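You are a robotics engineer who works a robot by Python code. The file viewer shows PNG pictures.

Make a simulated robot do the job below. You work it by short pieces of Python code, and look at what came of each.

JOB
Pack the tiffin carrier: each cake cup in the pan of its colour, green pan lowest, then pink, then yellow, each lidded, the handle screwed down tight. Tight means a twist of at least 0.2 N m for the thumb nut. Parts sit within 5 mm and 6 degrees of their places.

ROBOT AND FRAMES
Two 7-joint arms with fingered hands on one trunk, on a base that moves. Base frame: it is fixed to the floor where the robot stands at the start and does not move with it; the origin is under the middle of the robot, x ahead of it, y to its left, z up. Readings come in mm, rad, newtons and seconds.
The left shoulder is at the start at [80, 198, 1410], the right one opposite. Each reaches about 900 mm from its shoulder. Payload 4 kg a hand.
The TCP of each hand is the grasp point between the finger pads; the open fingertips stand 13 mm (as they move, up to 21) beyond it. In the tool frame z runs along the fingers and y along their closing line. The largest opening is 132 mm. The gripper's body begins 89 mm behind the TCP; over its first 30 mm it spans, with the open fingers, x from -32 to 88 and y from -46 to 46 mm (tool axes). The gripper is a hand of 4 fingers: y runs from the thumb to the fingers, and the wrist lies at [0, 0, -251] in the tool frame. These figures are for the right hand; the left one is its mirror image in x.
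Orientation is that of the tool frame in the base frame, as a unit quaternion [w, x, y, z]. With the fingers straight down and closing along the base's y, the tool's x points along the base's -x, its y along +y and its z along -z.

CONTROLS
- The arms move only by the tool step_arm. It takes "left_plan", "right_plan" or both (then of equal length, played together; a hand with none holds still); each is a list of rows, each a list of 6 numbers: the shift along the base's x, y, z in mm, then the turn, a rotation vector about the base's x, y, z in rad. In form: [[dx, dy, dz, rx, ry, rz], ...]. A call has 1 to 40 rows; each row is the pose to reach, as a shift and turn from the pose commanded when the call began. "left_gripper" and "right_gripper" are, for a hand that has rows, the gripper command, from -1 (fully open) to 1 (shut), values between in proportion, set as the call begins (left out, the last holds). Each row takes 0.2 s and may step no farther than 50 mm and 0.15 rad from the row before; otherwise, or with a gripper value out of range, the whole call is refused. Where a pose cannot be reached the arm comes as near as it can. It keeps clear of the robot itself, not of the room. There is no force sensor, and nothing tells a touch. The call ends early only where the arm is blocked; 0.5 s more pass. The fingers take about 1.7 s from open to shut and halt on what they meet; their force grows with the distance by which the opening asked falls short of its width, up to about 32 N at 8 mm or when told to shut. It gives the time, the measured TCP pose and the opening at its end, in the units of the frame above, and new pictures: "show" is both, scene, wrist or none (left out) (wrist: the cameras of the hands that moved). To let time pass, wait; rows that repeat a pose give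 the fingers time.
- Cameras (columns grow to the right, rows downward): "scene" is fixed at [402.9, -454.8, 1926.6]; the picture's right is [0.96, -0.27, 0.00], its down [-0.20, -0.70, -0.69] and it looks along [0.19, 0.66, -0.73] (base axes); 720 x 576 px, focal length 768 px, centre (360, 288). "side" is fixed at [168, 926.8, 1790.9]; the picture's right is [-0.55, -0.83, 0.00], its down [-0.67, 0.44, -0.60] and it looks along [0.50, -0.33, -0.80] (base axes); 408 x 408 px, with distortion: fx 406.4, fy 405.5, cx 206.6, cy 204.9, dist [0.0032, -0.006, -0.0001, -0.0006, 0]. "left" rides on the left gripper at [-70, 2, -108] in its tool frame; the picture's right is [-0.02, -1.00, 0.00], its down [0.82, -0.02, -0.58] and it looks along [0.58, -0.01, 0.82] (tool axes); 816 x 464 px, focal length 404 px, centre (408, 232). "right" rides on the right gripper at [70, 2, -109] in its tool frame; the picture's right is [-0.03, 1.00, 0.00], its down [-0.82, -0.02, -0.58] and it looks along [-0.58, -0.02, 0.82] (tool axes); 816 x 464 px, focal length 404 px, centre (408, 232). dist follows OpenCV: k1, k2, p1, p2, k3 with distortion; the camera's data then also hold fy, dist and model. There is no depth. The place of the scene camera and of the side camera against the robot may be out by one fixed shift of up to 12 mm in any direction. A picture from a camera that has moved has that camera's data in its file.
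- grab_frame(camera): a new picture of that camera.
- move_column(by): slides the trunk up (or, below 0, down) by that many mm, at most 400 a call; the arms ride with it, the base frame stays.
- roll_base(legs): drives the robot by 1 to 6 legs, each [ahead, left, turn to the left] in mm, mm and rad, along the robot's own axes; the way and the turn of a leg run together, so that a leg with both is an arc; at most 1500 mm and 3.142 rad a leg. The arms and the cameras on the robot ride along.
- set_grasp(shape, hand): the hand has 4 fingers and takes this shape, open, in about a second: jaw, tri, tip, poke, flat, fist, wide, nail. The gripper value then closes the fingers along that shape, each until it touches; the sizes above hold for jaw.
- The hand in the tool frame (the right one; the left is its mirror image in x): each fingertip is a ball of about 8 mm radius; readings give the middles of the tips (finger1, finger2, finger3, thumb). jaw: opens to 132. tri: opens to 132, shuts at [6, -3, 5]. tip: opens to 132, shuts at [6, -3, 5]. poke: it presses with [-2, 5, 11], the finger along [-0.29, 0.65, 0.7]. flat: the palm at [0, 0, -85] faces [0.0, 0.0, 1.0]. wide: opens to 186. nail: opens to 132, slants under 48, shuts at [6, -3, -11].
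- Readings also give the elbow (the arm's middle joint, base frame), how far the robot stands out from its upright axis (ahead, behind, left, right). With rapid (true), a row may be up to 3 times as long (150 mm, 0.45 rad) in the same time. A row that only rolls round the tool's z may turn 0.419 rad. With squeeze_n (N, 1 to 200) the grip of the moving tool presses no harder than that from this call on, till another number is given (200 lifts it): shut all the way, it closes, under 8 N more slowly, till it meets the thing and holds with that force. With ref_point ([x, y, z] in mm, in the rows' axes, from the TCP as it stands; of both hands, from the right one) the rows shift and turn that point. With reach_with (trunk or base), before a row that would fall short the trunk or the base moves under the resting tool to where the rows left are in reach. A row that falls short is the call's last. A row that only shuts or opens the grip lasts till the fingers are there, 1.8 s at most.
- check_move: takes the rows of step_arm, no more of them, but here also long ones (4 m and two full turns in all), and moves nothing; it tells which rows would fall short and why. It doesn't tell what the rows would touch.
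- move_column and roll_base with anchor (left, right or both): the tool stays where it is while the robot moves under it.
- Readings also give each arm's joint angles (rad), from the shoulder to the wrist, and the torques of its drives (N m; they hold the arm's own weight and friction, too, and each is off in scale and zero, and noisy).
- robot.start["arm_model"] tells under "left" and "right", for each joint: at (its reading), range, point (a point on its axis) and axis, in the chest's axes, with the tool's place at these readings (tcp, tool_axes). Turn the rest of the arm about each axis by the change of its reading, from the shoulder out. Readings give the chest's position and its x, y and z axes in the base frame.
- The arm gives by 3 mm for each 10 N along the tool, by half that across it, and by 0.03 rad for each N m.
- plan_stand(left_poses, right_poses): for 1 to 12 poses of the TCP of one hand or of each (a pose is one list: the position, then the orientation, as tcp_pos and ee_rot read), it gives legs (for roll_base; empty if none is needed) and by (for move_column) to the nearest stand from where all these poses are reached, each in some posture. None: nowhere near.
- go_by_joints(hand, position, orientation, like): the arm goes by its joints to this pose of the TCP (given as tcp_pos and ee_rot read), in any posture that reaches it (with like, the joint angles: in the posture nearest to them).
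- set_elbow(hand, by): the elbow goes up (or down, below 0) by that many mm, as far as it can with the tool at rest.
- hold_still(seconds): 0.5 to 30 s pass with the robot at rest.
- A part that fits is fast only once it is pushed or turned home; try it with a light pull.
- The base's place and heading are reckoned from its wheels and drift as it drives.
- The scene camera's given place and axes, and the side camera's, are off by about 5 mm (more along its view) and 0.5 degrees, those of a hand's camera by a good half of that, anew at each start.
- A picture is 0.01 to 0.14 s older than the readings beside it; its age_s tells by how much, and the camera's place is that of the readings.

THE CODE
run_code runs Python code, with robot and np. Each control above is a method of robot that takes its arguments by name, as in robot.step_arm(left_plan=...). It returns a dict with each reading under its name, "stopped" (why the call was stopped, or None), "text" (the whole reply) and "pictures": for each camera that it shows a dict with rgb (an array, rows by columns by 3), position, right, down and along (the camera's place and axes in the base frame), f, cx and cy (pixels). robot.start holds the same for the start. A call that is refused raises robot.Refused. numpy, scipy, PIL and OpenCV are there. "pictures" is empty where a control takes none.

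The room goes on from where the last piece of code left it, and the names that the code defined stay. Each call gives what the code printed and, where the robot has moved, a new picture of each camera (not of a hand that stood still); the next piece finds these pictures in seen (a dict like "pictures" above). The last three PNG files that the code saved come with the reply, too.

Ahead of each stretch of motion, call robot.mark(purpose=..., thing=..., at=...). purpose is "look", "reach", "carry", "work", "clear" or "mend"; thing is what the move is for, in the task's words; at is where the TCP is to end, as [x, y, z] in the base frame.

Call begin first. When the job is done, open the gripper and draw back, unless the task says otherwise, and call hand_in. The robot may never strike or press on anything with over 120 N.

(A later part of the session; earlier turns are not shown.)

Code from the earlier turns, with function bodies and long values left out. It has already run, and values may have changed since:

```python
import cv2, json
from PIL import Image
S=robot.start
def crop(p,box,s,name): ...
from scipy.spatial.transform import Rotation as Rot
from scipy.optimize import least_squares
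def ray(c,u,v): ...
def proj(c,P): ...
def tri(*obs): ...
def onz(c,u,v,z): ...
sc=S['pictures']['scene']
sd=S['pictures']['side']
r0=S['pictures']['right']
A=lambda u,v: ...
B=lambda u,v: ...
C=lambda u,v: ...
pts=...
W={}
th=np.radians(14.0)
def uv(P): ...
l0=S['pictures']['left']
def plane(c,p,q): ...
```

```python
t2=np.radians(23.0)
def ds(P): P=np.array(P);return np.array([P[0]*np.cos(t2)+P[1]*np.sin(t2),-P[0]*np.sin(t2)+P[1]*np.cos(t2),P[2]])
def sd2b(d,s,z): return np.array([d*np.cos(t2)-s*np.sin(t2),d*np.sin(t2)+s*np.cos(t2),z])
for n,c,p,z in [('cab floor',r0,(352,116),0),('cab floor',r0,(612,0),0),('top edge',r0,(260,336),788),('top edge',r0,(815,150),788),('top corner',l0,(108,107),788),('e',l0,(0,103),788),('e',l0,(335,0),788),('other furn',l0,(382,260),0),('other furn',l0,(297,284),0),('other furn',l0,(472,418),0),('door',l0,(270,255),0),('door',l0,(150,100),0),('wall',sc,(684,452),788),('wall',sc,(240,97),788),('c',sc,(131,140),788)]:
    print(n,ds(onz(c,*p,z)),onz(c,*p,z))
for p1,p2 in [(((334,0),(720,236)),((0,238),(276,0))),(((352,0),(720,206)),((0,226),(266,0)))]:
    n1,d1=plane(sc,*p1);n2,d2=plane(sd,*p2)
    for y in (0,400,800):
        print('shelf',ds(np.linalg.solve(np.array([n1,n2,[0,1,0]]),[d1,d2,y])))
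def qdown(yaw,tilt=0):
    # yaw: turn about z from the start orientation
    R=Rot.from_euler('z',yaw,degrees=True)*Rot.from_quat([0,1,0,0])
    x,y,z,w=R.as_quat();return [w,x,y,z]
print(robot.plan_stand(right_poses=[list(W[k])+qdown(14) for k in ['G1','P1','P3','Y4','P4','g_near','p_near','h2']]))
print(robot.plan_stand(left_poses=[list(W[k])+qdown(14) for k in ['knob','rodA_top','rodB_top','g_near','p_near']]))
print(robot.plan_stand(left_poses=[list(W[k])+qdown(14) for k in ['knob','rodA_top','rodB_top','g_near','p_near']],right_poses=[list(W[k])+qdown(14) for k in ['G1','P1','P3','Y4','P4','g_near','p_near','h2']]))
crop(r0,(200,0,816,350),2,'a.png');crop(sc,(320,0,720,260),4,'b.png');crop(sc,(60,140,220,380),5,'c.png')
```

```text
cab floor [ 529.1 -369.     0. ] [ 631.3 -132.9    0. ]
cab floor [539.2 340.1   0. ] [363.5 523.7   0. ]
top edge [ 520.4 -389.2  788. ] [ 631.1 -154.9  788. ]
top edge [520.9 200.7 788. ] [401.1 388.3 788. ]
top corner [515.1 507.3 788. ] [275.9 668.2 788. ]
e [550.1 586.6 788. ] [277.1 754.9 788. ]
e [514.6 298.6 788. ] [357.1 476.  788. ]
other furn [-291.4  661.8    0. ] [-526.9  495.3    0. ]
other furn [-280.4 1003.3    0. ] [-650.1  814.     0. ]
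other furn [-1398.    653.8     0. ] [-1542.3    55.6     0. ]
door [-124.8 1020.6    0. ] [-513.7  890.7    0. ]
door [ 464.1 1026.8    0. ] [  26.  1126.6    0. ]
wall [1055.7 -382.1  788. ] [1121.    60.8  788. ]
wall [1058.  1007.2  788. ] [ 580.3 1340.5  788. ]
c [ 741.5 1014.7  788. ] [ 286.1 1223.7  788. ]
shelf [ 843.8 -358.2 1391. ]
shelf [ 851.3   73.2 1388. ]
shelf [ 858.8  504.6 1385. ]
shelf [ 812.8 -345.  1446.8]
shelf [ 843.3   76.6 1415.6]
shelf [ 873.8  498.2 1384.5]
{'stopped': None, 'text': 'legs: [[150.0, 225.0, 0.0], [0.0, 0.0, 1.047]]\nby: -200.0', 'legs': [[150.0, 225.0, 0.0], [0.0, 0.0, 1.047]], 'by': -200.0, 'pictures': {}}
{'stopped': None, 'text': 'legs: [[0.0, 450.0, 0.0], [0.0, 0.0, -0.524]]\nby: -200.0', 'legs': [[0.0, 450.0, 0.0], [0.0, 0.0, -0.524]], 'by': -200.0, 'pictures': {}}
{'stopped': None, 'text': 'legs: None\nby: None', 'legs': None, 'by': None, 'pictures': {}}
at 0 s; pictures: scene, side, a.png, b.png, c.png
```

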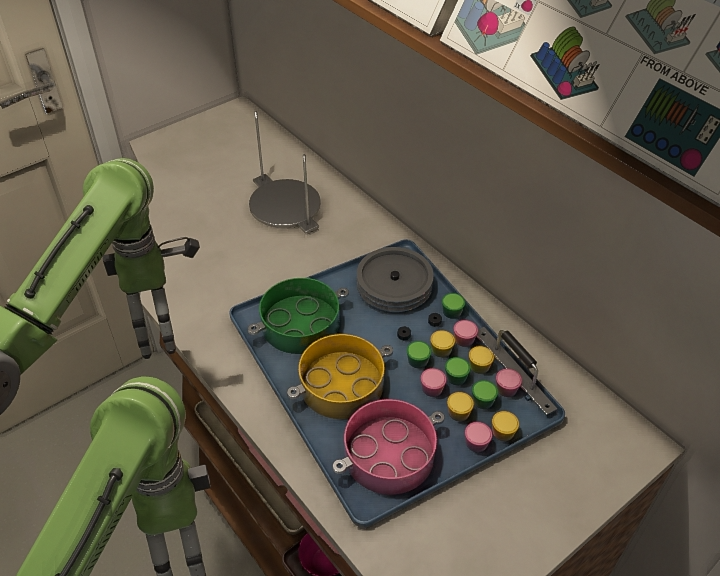

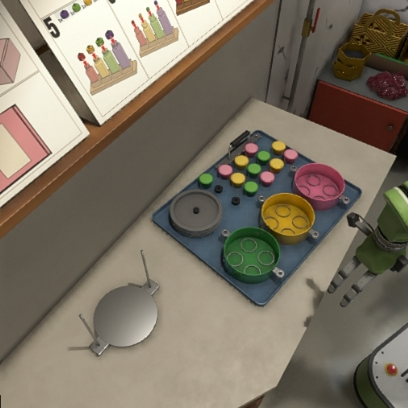

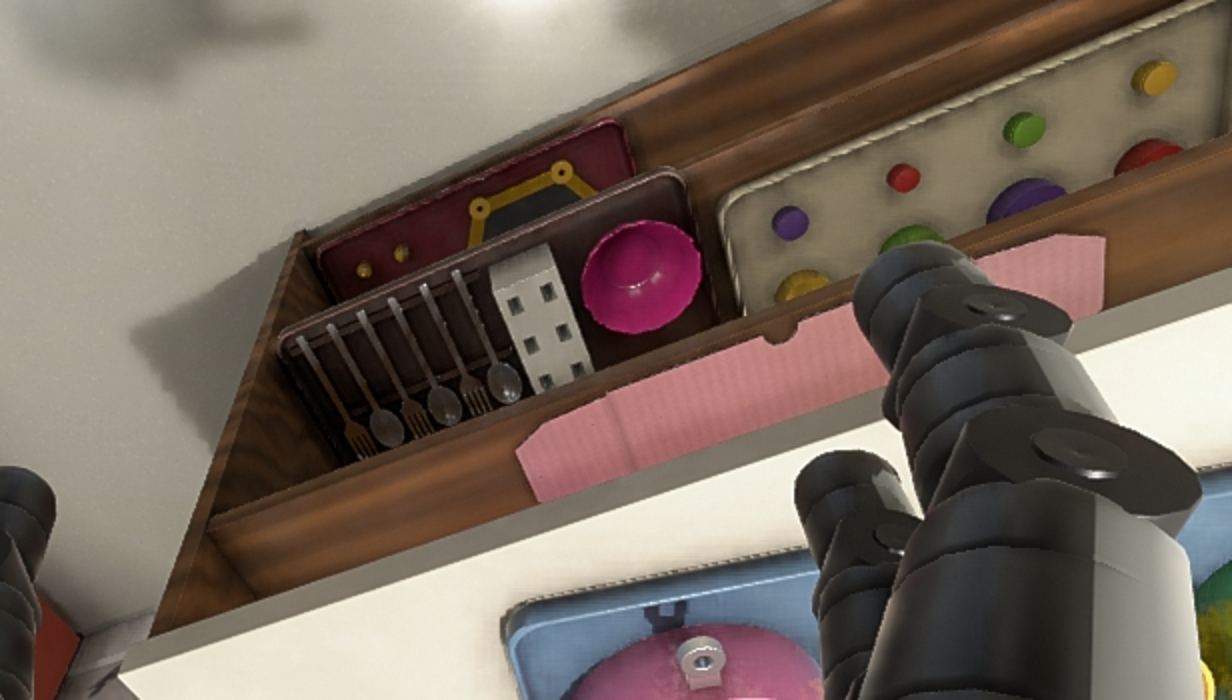

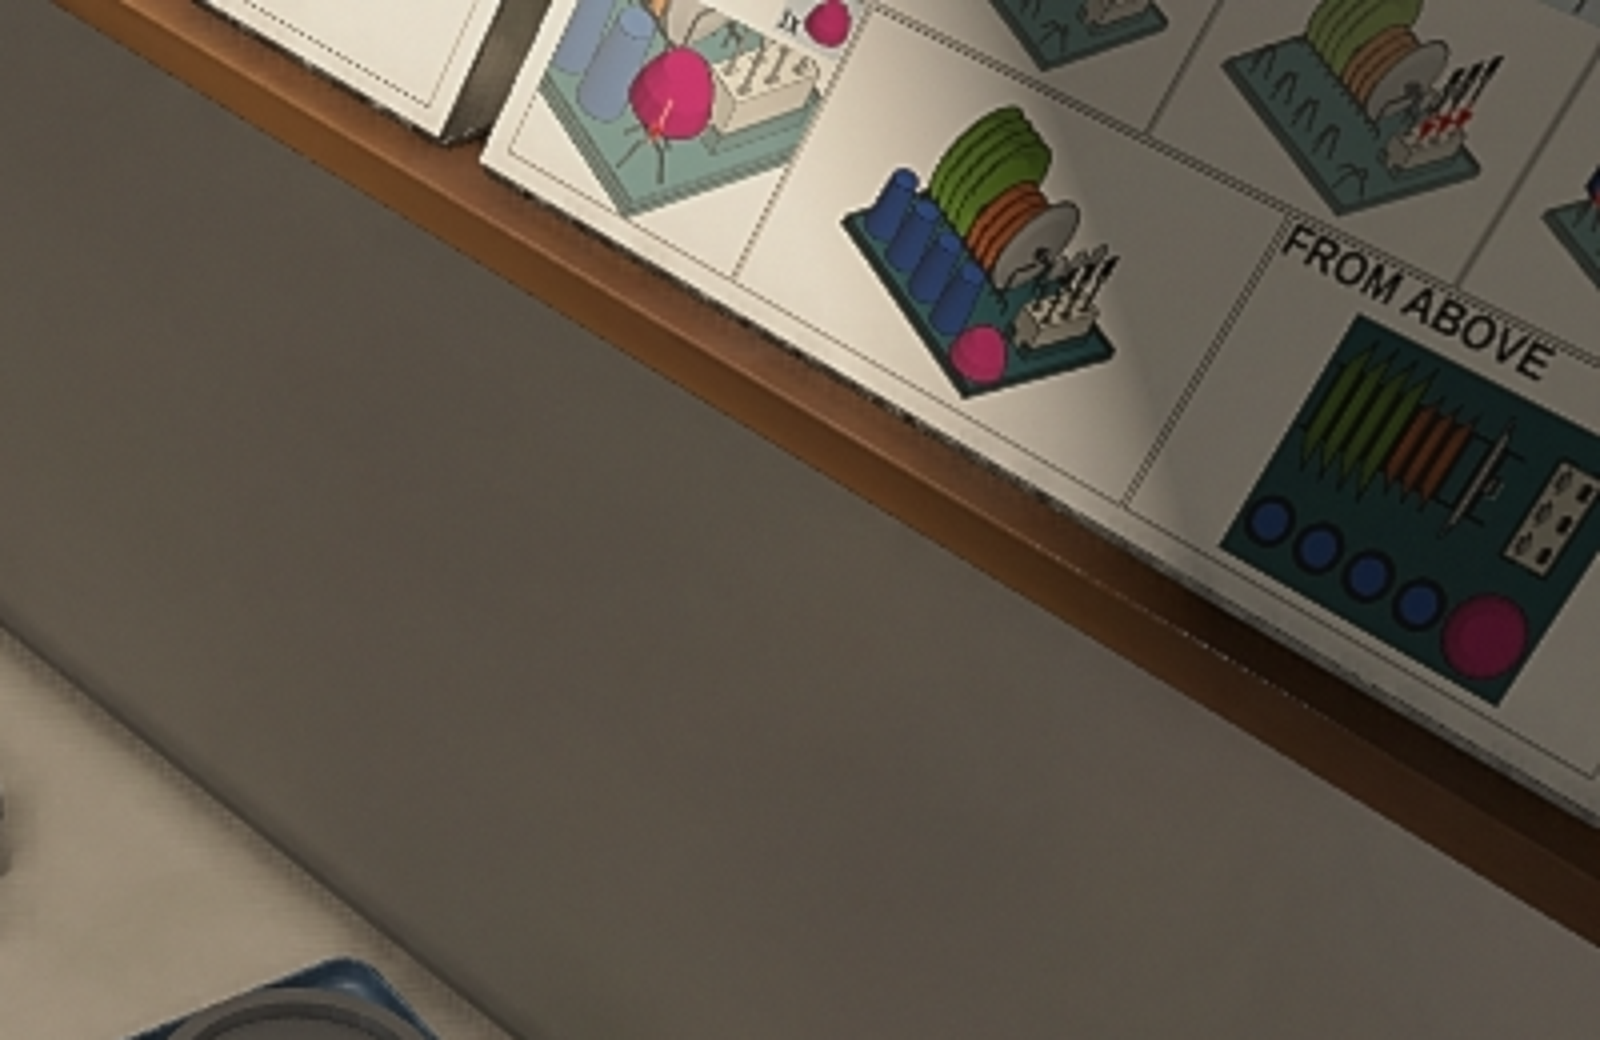

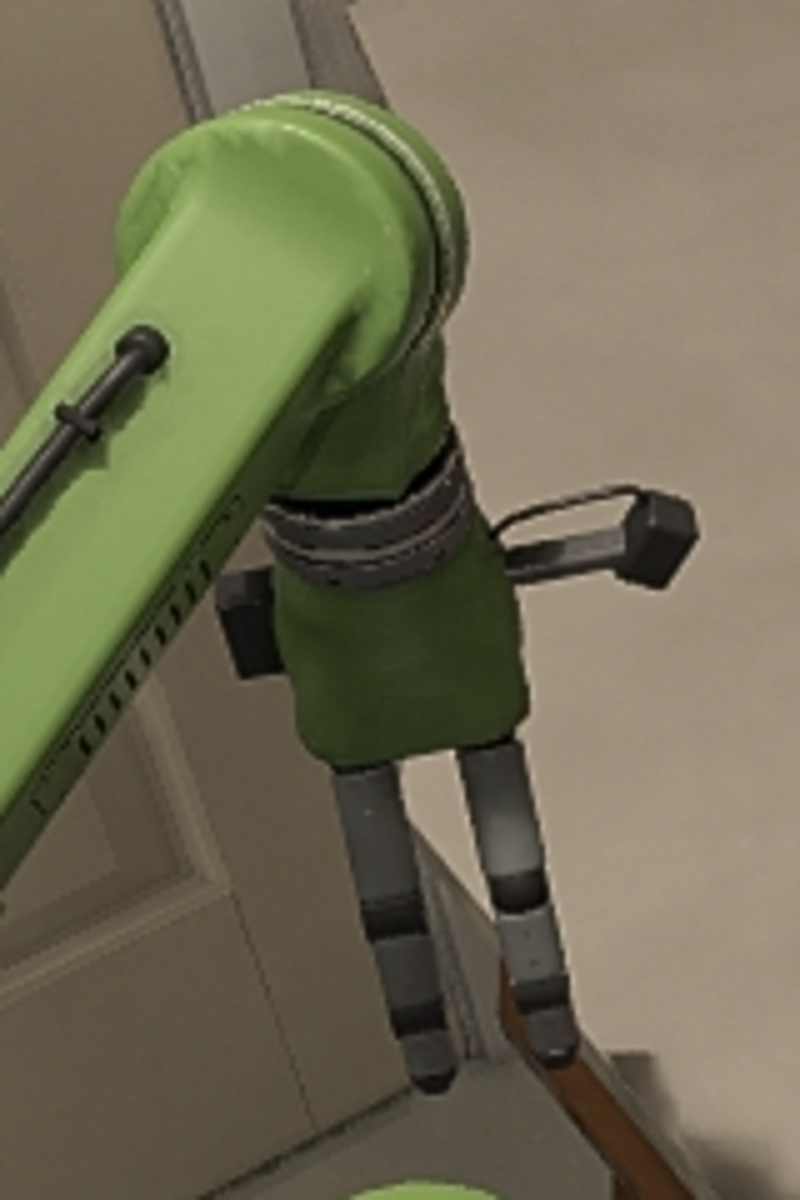

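```python
AM=S['arm_model']
def fk(q,arm='left'):
    m=AM[arm];R=np.eye(3);t=np.zeros(3);pts=[]
    for i in range(7):
        p=np.array(m['point'][i]);a=np.array(m['axis'][i]);a=a/np.linalg.norm(a)
        pts.append(R@p+t)
        Ri=Rot.from_rotvec(a*(q[i]-m['at'][i])).as_matrix()
        t=R@(p-Ri@p)+t;R=R@Ri
    return R@np.array(m['tcp'])+t,R@np.array(m['tool_axes']).T,np.array(pts)
def ik(P,Rt,chest,head,q0,arm='left'):
    Rc=Rot.from_euler('z',head).as_matrix();Pc=Rc.T@(np.array(P)-chest);Rr=Rc.T@Rt
    rg=np.array(AM[arm]['range'])
    def f(q):
        p,R,_=fk(q,arm);return np.r_[p-Pc,200*Rot.from_matrix(R@Rr.T).as_rotvec(),0.3*(q-q0)]
    r=least_squares(f,np.clip(q0,rg[:,0]+1e-3,rg[:,1]-1e-3),bounds=(rg[:,0],rg[:,1]))
    return r.x,np.linalg.norm(r.fun[:6])
def Rdown(yaw,tilt=0,az=0):
    # yaw: direction (deg) of the tool's x in the floor plane; tilt: fingers lean toward azimuth az
    R=Rot.from_euler('z',yaw-180,degrees=True)*Rot.from_quat([0,1,0,0])
    a=np.radians(az);T=Rot.from_rotvec(np.radians(tilt)*np.array([np.sin(a),-np.cos(a),0]))
    return (T*R).as_matrix()
def rsq(hx,hy,r,z,cx=0):
    o=[]
    for k,(sx,sy) in enumerate([(1,1),(-1,1),(-1,-1),(1,-1)]):
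        for a in np.linspace(k*np.pi/2,(k+1)*np.pi/2,12): o.append([cx+sx*(hx-r)+r*np.cos(a),sy*(hy-r)+r*np.sin(a),z])
    return np.array(o+[o[0]])
def overlay(c,curves,box,s,name,dots=()):
    im=np.array(Image.fromarray(c['rgb']).crop(box).resize(((box[2]-box[0])*s,(box[3]-box[1])*s),Image.BICUBIC))
    for cv_,col in curves:
        p=(proj(c,cv_)-box[:2])*s
        cv2.polylines(im,[np.round((p-0.5)*16).astype(np.int32)],False,col,1,cv2.LINE_AA,4)
    for P,col in dots:
        p=((proj(c,P)-box[:2])*s)[0];cv2.drawMarker(im,(int(p[0]),int(p[1])),col,cv2.MARKER_CROSS,14,1)
    Image.fromarray(im).save(name)
cur=[(rsq(240,240,110,205),(255,0,0)),(rsq(250,250,110,30),(0,255,255))]
overlay(l0,cur,(440,0,760,260),4,'a.png')
overlay(sd,cur,(308,290,408,408),8,'b.png')
np.set_printoptions(precision=2)
head=np.radians(-40);chest=sd2b(200,255,1190)
q0=np.array([1.0,0.6,0.5,0.9,0.6,-2.0,0.])
for k,dz in [('G1',-10),('P3',-10),('Y4',-10),('G2',-10),('ring_g2',10),('ring_p2',10),('knob',0),('rodA_top',10),('rodB_top',10),('nut2',0)]:
    for yaw in (14,):
        q,e=ik(W[k]+[0,0,dz],Rdown(yaw),chest,head,q0);print(k,yaw,q,round(e,1))
```

```text
G1 14 [ 0.79  0.77  0.34  0.68  0.81 -2.25 -0.61] 0.0
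P3 14 [ 0.46  1.32 -0.16  0.35  0.57 -1.82 -0.52] 0.0
Y4 14 [ 0.32  1.01  0.16  0.5   0.69 -2.05 -0.26] 0.0
G2 14 [ 0.61  0.14  0.95  0.88  1.05 -2.59 -0.18] 0.0
ring_g2 14 [ 1.15 -0.83  1.39  1.49  1.26 -2.82 -0.52] 0.0
ring_p2 14 [ 0.17  0.06  1.04  0.84  1.01 -2.53  0.21] 0.0
knob 14 [ 0.99  0.34  0.79  0.85  1.08 -2.62 -0.54] 0.0
rodA_top 14 [ 1.76  1.32  0.15  0.5   1.04 -2.57 -1.35] 0.0
rodB_top 14 [ 1.49  0.58  1.31  0.17  1.3  -2.86 -0.82] 0.0
nut2 14 [ 0.76  0.49  0.58  0.83  0.94 -2.44 -0.46] 0.0
at 0 s; pictures: a.png, b.png
```

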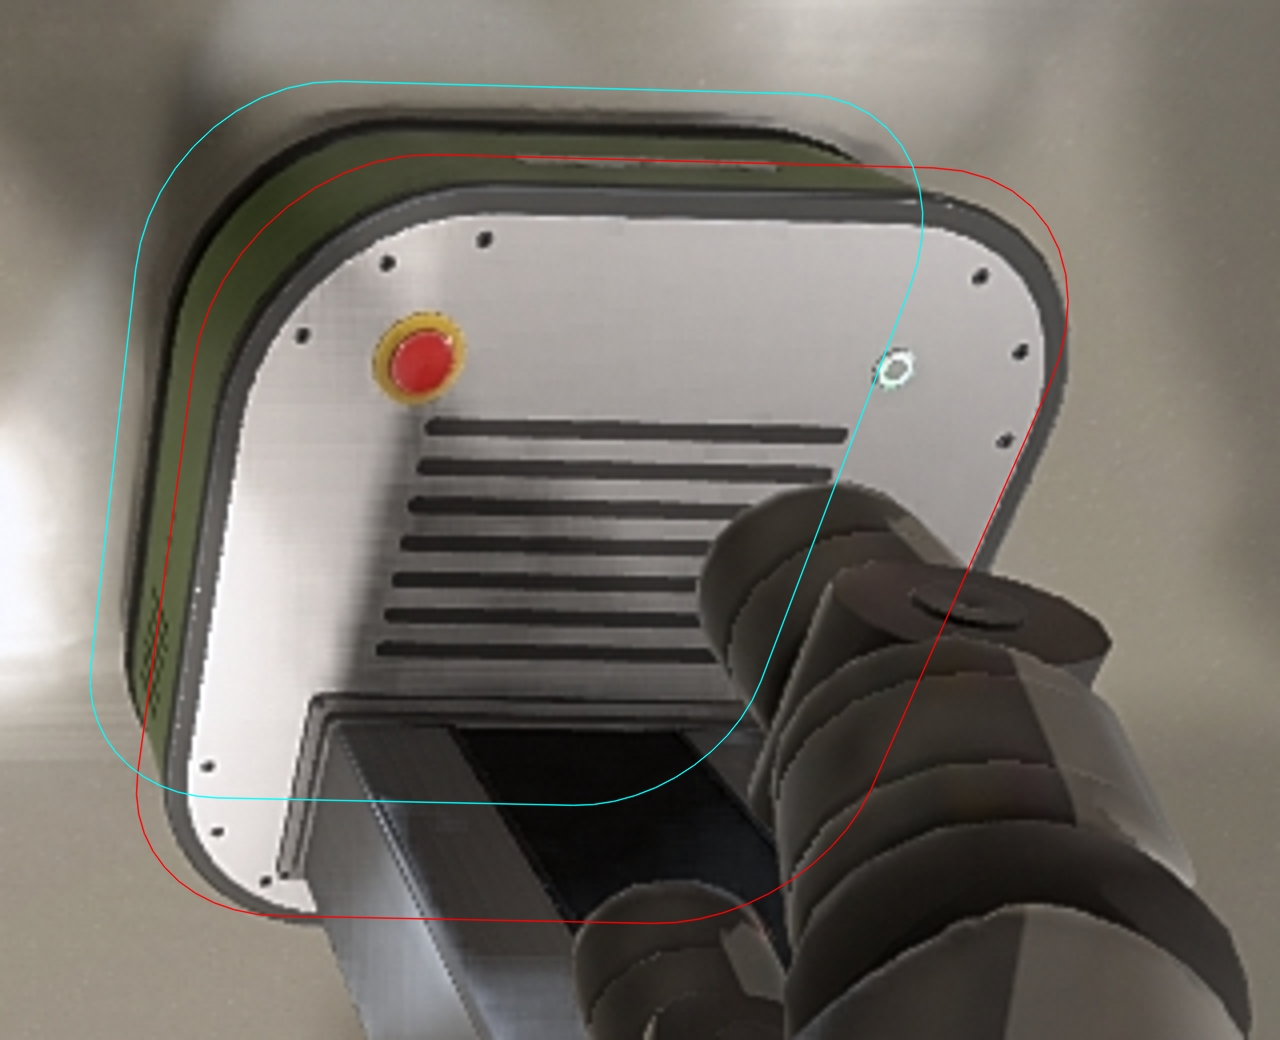

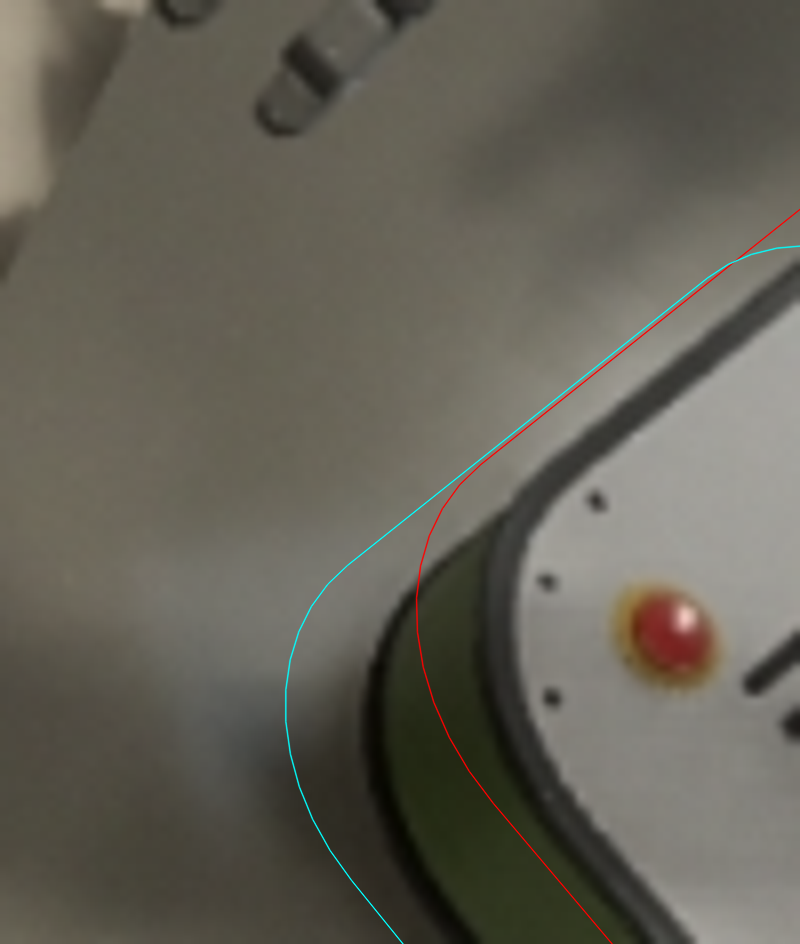

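```python
LOG=[]
def show(r,keys=('time_s','stopped','left_tcp_pos','left_ee_rot','left_gripper_width','left_fingertips','left_joint angles','left_joint torques','robot x, y, heading','chest position')):
    global last
    last=r;LOG.append({k:v for k,v in r.items() if k!='pictures'})
    for k in keys:
        if k in r: print(k,r[k])
def leg_to(D,th):
    if abs(th)<1e-6: return [float(D[0]),float(D[1]),0.]
    V=np.array([[np.sin(th),-(1-np.cos(th))],[1-np.cos(th),np.sin(th)]])/th
    a=np.linalg.solve(V,D[:2]);return [float(a[0]),float(a[1]),float(th)]
robot.mark(purpose='reach',thing='green cake cup',at=[668,326,1010])
r=robot.set_grasp(shape='tip',hand='left');print(r['text'])
p_tip=robot.grab_frame(camera='left')['pictures']['left']
Image.fromarray(p_tip['rgb']).save('a.png')
leg=leg_to(sd2b(220,131,0)-[0.7,2.6,0],np.radians(-40));print(leg)
r=robot.roll_base(legs=[leg]);show(r);print(r['stands out'])
```

```text
time_s: 0.9
left_tcp_pos: [318.4, 422.1, 1009.8]
left_ee_rot: [-0.001, 0.001, 1.0, -0.001]
left_gripper_width: 131.8
left_shape: tip
left_fingertips: [[-18.5, 73.5, 5.8], [18.2, 74.3, 4.7], [18.5, -74.3, 5.4], [-18.2, -74.0, 5.3]]
left_joint angles: [0.756, -0.668, 1.381, 1.264, 1.066, -2.602, 1.88]
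left_joint torques: [-0.01, 3.98, 12.64, 7.82, 0.09, 0.02, -0.02]
left_elbow: [100.7, 219.1, 1176.4]
right_tcp_pos: [315.5, 36.1, 1009.4]
right_ee_rot: [-0.001, -0.001, 1.0, -0.001]
right_gripper_width: 131.8
right_shape: jaw
right_fingertips: [[18.3, 74.4, 5.3], [-17.3, 74.0, 4.8], [-18.5, -74.0, 5.4], [18.5, -74.0, 4.8]]
right_joint angles: [-0.782, -0.55, 1.203, 1.388, 1.916, 2.786, 1.127]
right_joint torques: [-0.73, 6.16, 12.43, 5.25, -0.05, -0.03, 0.02]
right_elbow: [109.6, -168.0, 1155.4]
trunk travel left (down, up): [-820.0, 20.0]
robot x, y, heading: [0.7, 2.6, 0.002]
stands out: [414.0, 275.0, 507.0, 343.0]
chest position: [1.9, 1.4, 1409.8]
chest axes: [[1.0, 0.0, -0.001], [0.0, 1.0, -0.0008], [0.001, 0.0008, 1.0]]
[73.26633849413572, 248.17361050583375, -0.6981317007977318]
time_s 3.7
stopped None
left_tcp_pos [665.7, 317.9, 1010.3]
left_ee_rot [0.0, 0.344, 0.939, -0.001]
left_gripper_width 131.8
left_fingertips [[-18.5, 73.5, 5.8], [18.2, 74.3, 4.7], [18.5, -74.3, 5.4], [-18.2, -74.0, 5.3]]
left_joint angles [0.756, -0.668, 1.381, 1.262, 1.066, -2.602, 1.88]
left_joint torques [-0.03, 3.5, 12.49, 8.11, 0.07, -0.02, -0.03]
robot x, y, heading [143.6, 200.5, -0.701]
chest position [150.5, 200.4, 1410.1]
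[414.0, 275.0, 508.0, 342.0]
at 4 s; pictures: scene, right, left, side, a.png
```

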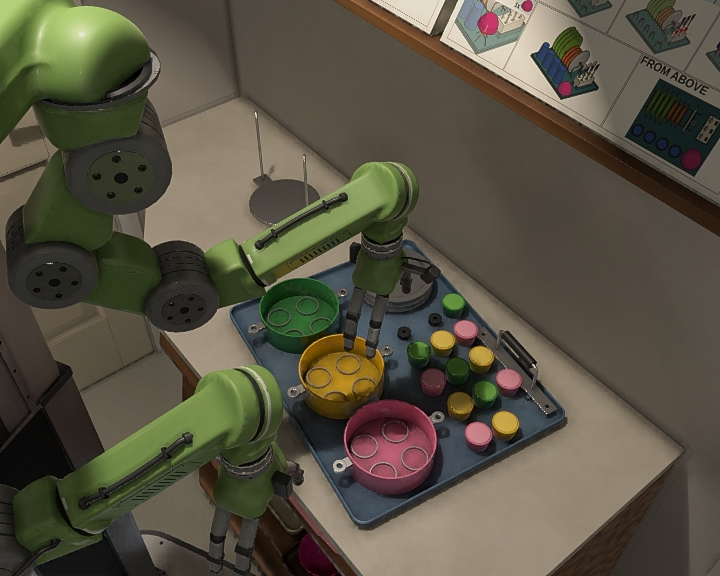

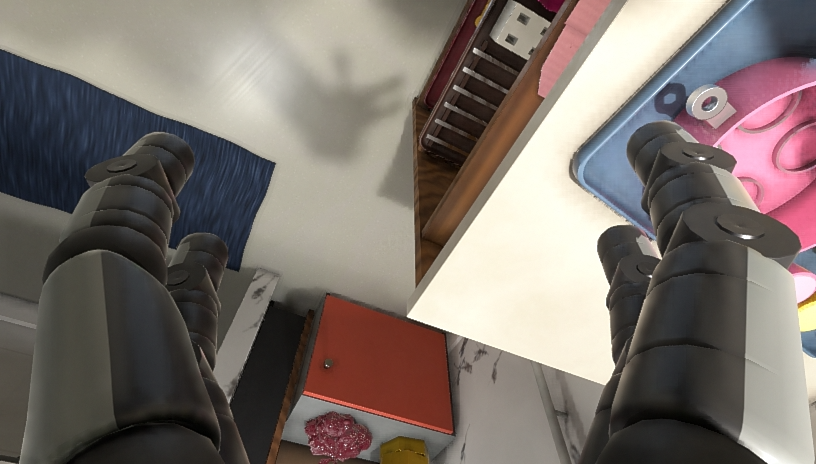

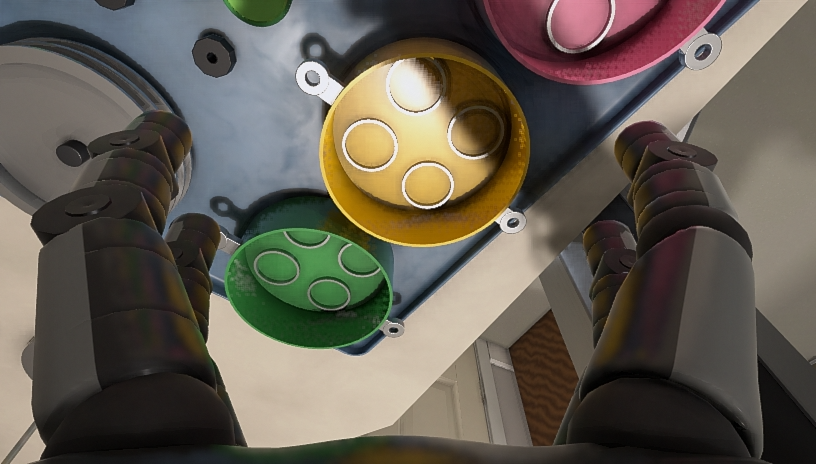

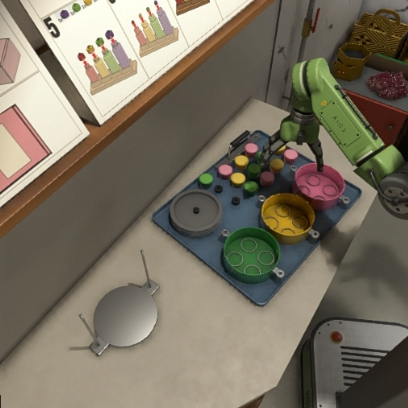

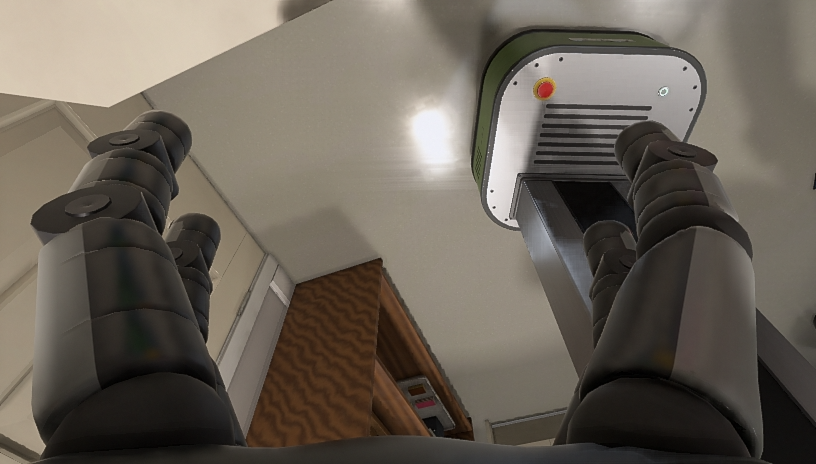

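```python
V={}  # kept views
V['l0']=l0;V['l1']=seen['left'];V['r1']=seen['right'];V['s1']=seen['scene'];V['d1']=seen['side']
crop(V['l1'],(280,20,560,270),5,'a.png');crop(V['l1'],(0,0,300,260),5,'b.png');crop(V['r1'],(620,40,816,240),6,'c.png')
print({k:v for k,v in V['l1'].items() if k!='rgb'})
```

```text
{'position': array([ 719.5,  274.6, 1116.9]), 'right': array([-0.63, -0.78,  0.  ]), 'down': array([-0.63,  0.51,  0.58]), 'along': array([-0.45,  0.36, -0.82]), 'f': 403.9, 'cx': 408.0, 'cy': 232.0, 'age_s': 0.036}
at 4 s; pictures: a.png, b.png, c.png
```

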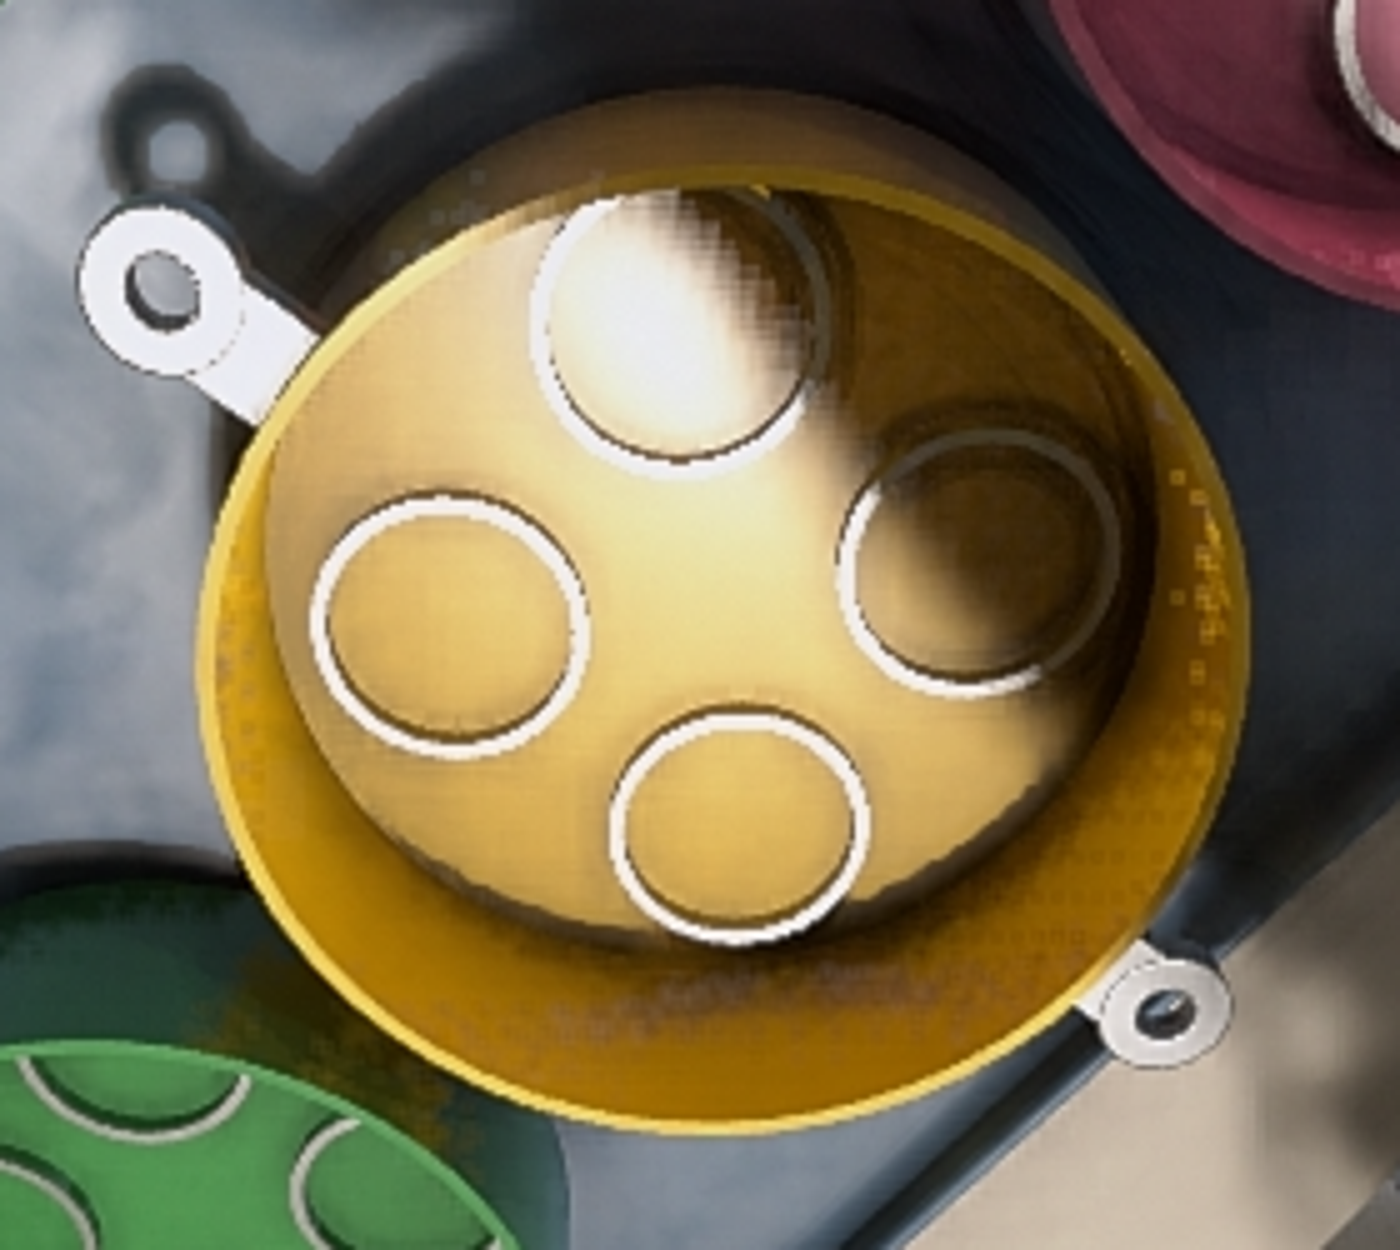

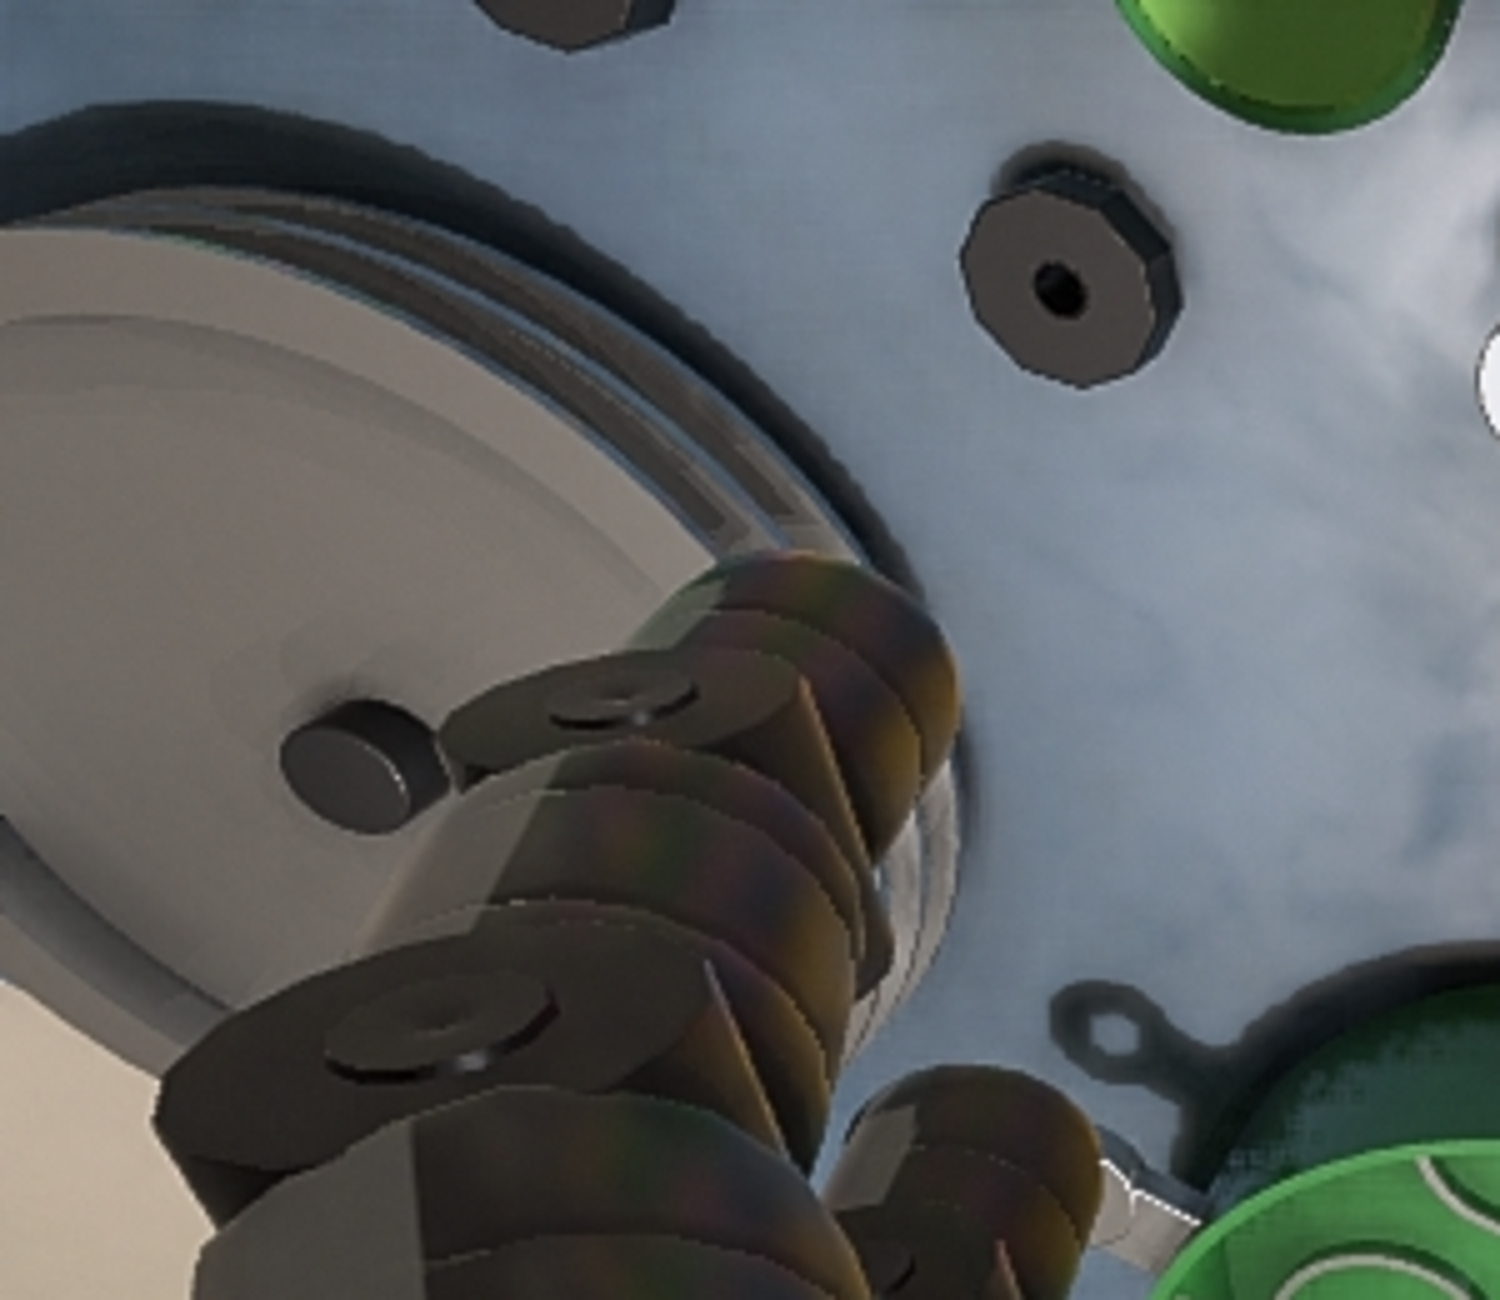

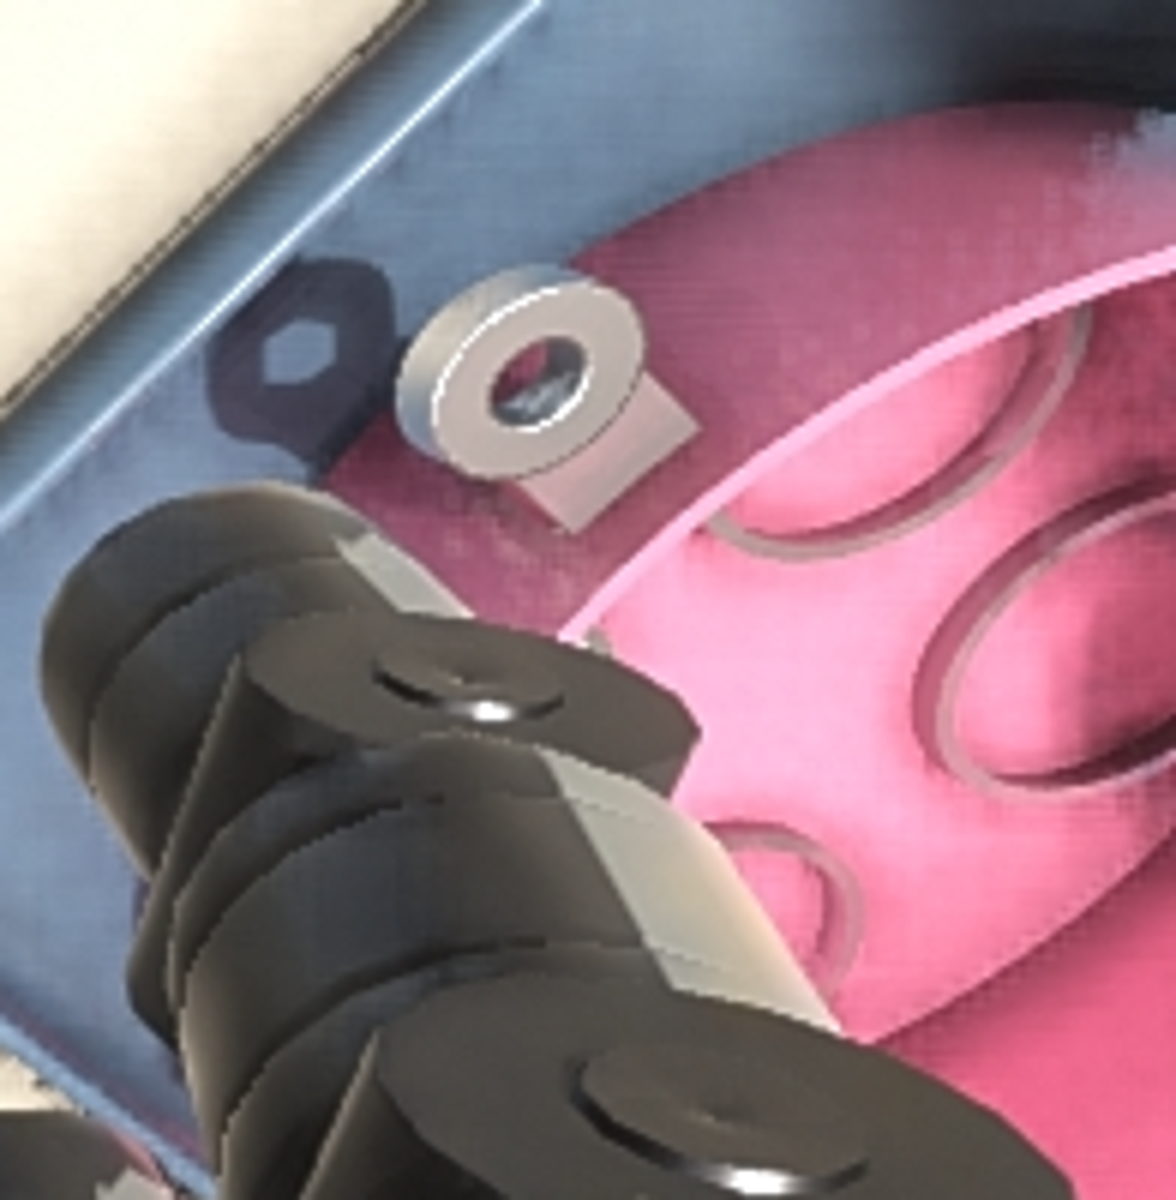

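```python
def Rof(r,h='left'):
    w,x,y,z=r[h+'_ee_rot'];return Rot.from_quat([x,y,z,w]).as_matrix()
def Pof(r,h='left'): return np.array(r[h+'_tcp_pos'],float)
def yaw_of(R): return np.degrees(np.arctan2(R[1,0],R[0,0]))
from scipy.spatial.transform import Slerp
def rows_for(P0,R0,way,step=40.,ang=0.14,blend=0.,slow_end=True):
    # way: list of (P,R); a flowing path through them, corners rounded by blend
    Ps=[np.array(P0,float)]+[np.array(w[0],float) for w in way];Rs=[R0]+[w[1] for w in way]
    dP=[];dR=[]
    for i in range(len(Ps)-1):
        rv=Rot.from_matrix(Rs[i+1]@Rs[i].T).as_rotvec()
        n=max(2,int(max(np.linalg.norm(Ps[i+1]-Ps[i])/1.0,np.linalg.norm(rv)/0.004)))
        for t in np.linspace(0,1,n,endpoint=False):
            dP.append(Ps[i]+t*(Ps[i+1]-Ps[i]));dR.append(Rot.from_rotvec(rv*t).as_matrix()@Rs[i])
    dP.append(Ps[-1]);dR.append(Rs[-1]);dP=np.array(dP);dR=Rot.from_matrix(np.array(dR))
    if blend>0:
        k=int(blend);pad=np.r_[2*dP[0]-dP[min(k,len(dP)-1):0:-1],dP,2*dP[-1]-dP[-2:-min(k,len(dP)-1)-2:-1]];k=(len(pad)-len(dP))//2
        dP=np.stack([np.convolve(pad[:,j],np.ones(2*k+1)/(2*k+1),'valid') for j in range(3)],1)
    c=np.r_[0,np.cumsum(np.maximum(np.linalg.norm(np.diff(dP,axis=0),axis=1)/step,(dR[1:]*dR[:-1].inv()).magnitude()/ang)+1e-9)]
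    T=c[-1];n=int(np.ceil(T+(1.0 if slow_end and T>1 else 0)))
    w=np.ones(max(n,1))
    if slow_end and n>2: w[0]=0.6;w[-1]=0.4
    s=np.cumsum(w)/w.sum()*T
    sl=Slerp(c,dR);out=[]
    for x in np.minimum(s,T):
        p=np.array([np.interp(x,c,dP[:,j]) for j in range(3)])
        out.append([float(v) for v in np.r_[p-Ps[0],(sl(x)*Rot.from_matrix(R0).inv()).as_rotvec()]])
    return out
def gcmd(w): return float(np.clip(1-2*w/132.,-1,1))
def go(way,grip=None,step=40.,ang=0.14,blend=0,show_='wrist',check=True,extra=0,quiet=False,**kw):
    rows=rows_for(Pof(last),Rof(last),way,step,ang,blend);rows+= [rows[-1]]*extra
    if check:
        c=robot.check_move(left_plan=rows)
        if 'short' in c['text'] and not c['text'].lower().startswith('no row'): print('CHECK:',c['text'])
    a=dict(left_plan=rows,**kw)
    if grip is not None: a['left_gripper']=grip
    if show_: a['show']=show_
    r=robot.step_arm(**a)
    show(r,('stopped','left_tcp_pos','left_ee_rot','left_gripper_width','left_fingertips','left_joint angles') if not quiet else ())
    if r['stopped']: print('STOPPED',r['stopped'])
    return r
rows=rows_for(Pof(last),Rof(last),[([735,365,925],Rdown(14))])
print(len(rows));c=robot.check_move(left_plan=rows);print(c)
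```

```text
17
{'stopped': None, 'text': 'every row is in reach\nleft fingertips at the last pose, as now bent (base frame): [[732.0, 289.0, 920.0], [767.0, 297.0, 920.0], [732.0, 441.0, 920.0], [697.0, 432.0, 920.0]]', 'every row is in reach': '', 'left fingertips at the last pose, as now bent (base frame)': [[732.0, 289.0, 920.0], [767.0, 297.0, 920.0], [732.0, 441.0, 920.0], [697.0, 432.0, 920.0]], 'pictures': {}}
at 4 s; pictures: scene, side
```

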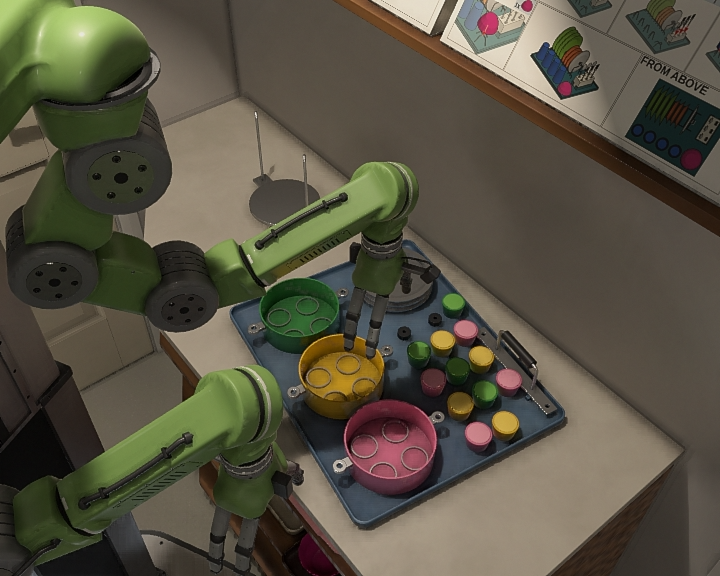

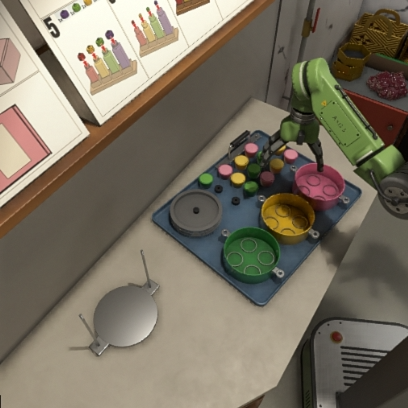

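```python
def go(way,grip=None,step=40.,ang=0.14,blend=0,show_='wrist',check=True,extra=0,quiet=False,name=None,**kw):
    rows=rows_for(Pof(last),Rof(last),way,step,ang,blend);rows+= [rows[-1]]*extra
    if check:
        c=robot.check_move(left_plan=rows)
        if not c['text'].startswith('every row'): raise RuntimeError(c['text'])
    a=dict(left_plan=rows,**kw)
    if grip is not None: a['left_gripper']=grip
    if show_: a['show']=show_
    r=robot.step_arm(**a)
    show(r,('stopped','left_tcp_pos','left_ee_rot','left_gripper_width','left_fingertips','left_joint angles') if not quiet else ())
    if r['stopped']: print('STOPPED',r['stopped'])
    if name: keep(name,r)
    return r
def keep(name,r):
    c=dict(r['pictures']['left']);c['P']=Pof(r);c['R']=Rof(r);c['tips']=np.array(r['left_fingertips']);V[name]=c
def snap(name):
    r=robot.grab_frame(camera='left');rr=dict(last);rr.update(r);keep(name,rr);return V[name]
snap('l1')
robot.mark(purpose='reach',thing='green cake cup',at=[735,365,925])
go([([700,341,967],Rdown(77))],name='l2')
go([([735,365,925],Rdown(14))],grip=gcmd(56),name='l3')
r=robot.move_column(by=-130,anchor='left');show(r);snap('l4')
Image.fromarray(V['l2']['rgb']).save('a.png');Image.fromarray(V['l3']['rgb']).save('b.png')
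```

```text
stopped None
left_tcp_pos [698.8, 339.6, 965.8]
left_ee_rot [0.0, 0.782, 0.623, 0.0]
left_gripper_width 131.8
left_fingertips [[-18.5, 73.5, 5.8], [18.2, 74.3, 4.7], [18.5, -74.3, 5.4], [-18.2, -74.0, 5.3]]
left_joint angles [0.813, -0.367, 0.997, 1.326, 1.028, -2.555, 0.691]
stopped None
left_tcp_pos [732.1, 366.5, 926.4]
left_ee_rot [0.002, 0.993, 0.121, 0.001]
left_gripper_width 55.8
left_fingertips [[-17.7, 37.1, 4.3], [18.7, 35.8, 5.2], [18.4, -35.7, 4.6], [-18.2, -35.8, 5.7]]
left_joint angles [0.871, -0.096, 0.623, 1.375, 0.942, -2.438, -0.555]
time_s 12.2
stopped None
left_tcp_pos [732.9, 366.5, 928.2]
left_ee_rot [0.002, 0.993, 0.121, 0.001]
left_gripper_width 55.8
left_fingertips [[-17.7, 37.1, 4.3], [18.7, 35.8, 5.2], [18.4, -35.7, 4.6], [-18.2, -35.8, 5.7]]
left_joint angles [0.871, -0.103, 0.731, 1.403, 1.197, -2.749, -0.3]
left_joint torques [0.39, 7.24, 11.96, 7.32, 0.0, -0.02, -0.04]
robot x, y, heading [143.6, 200.5, -0.701]
chest position [150.1, 200.6, 1358.0]
at 12 s; pictures: scene, right, left, side, a.png, b.png
```

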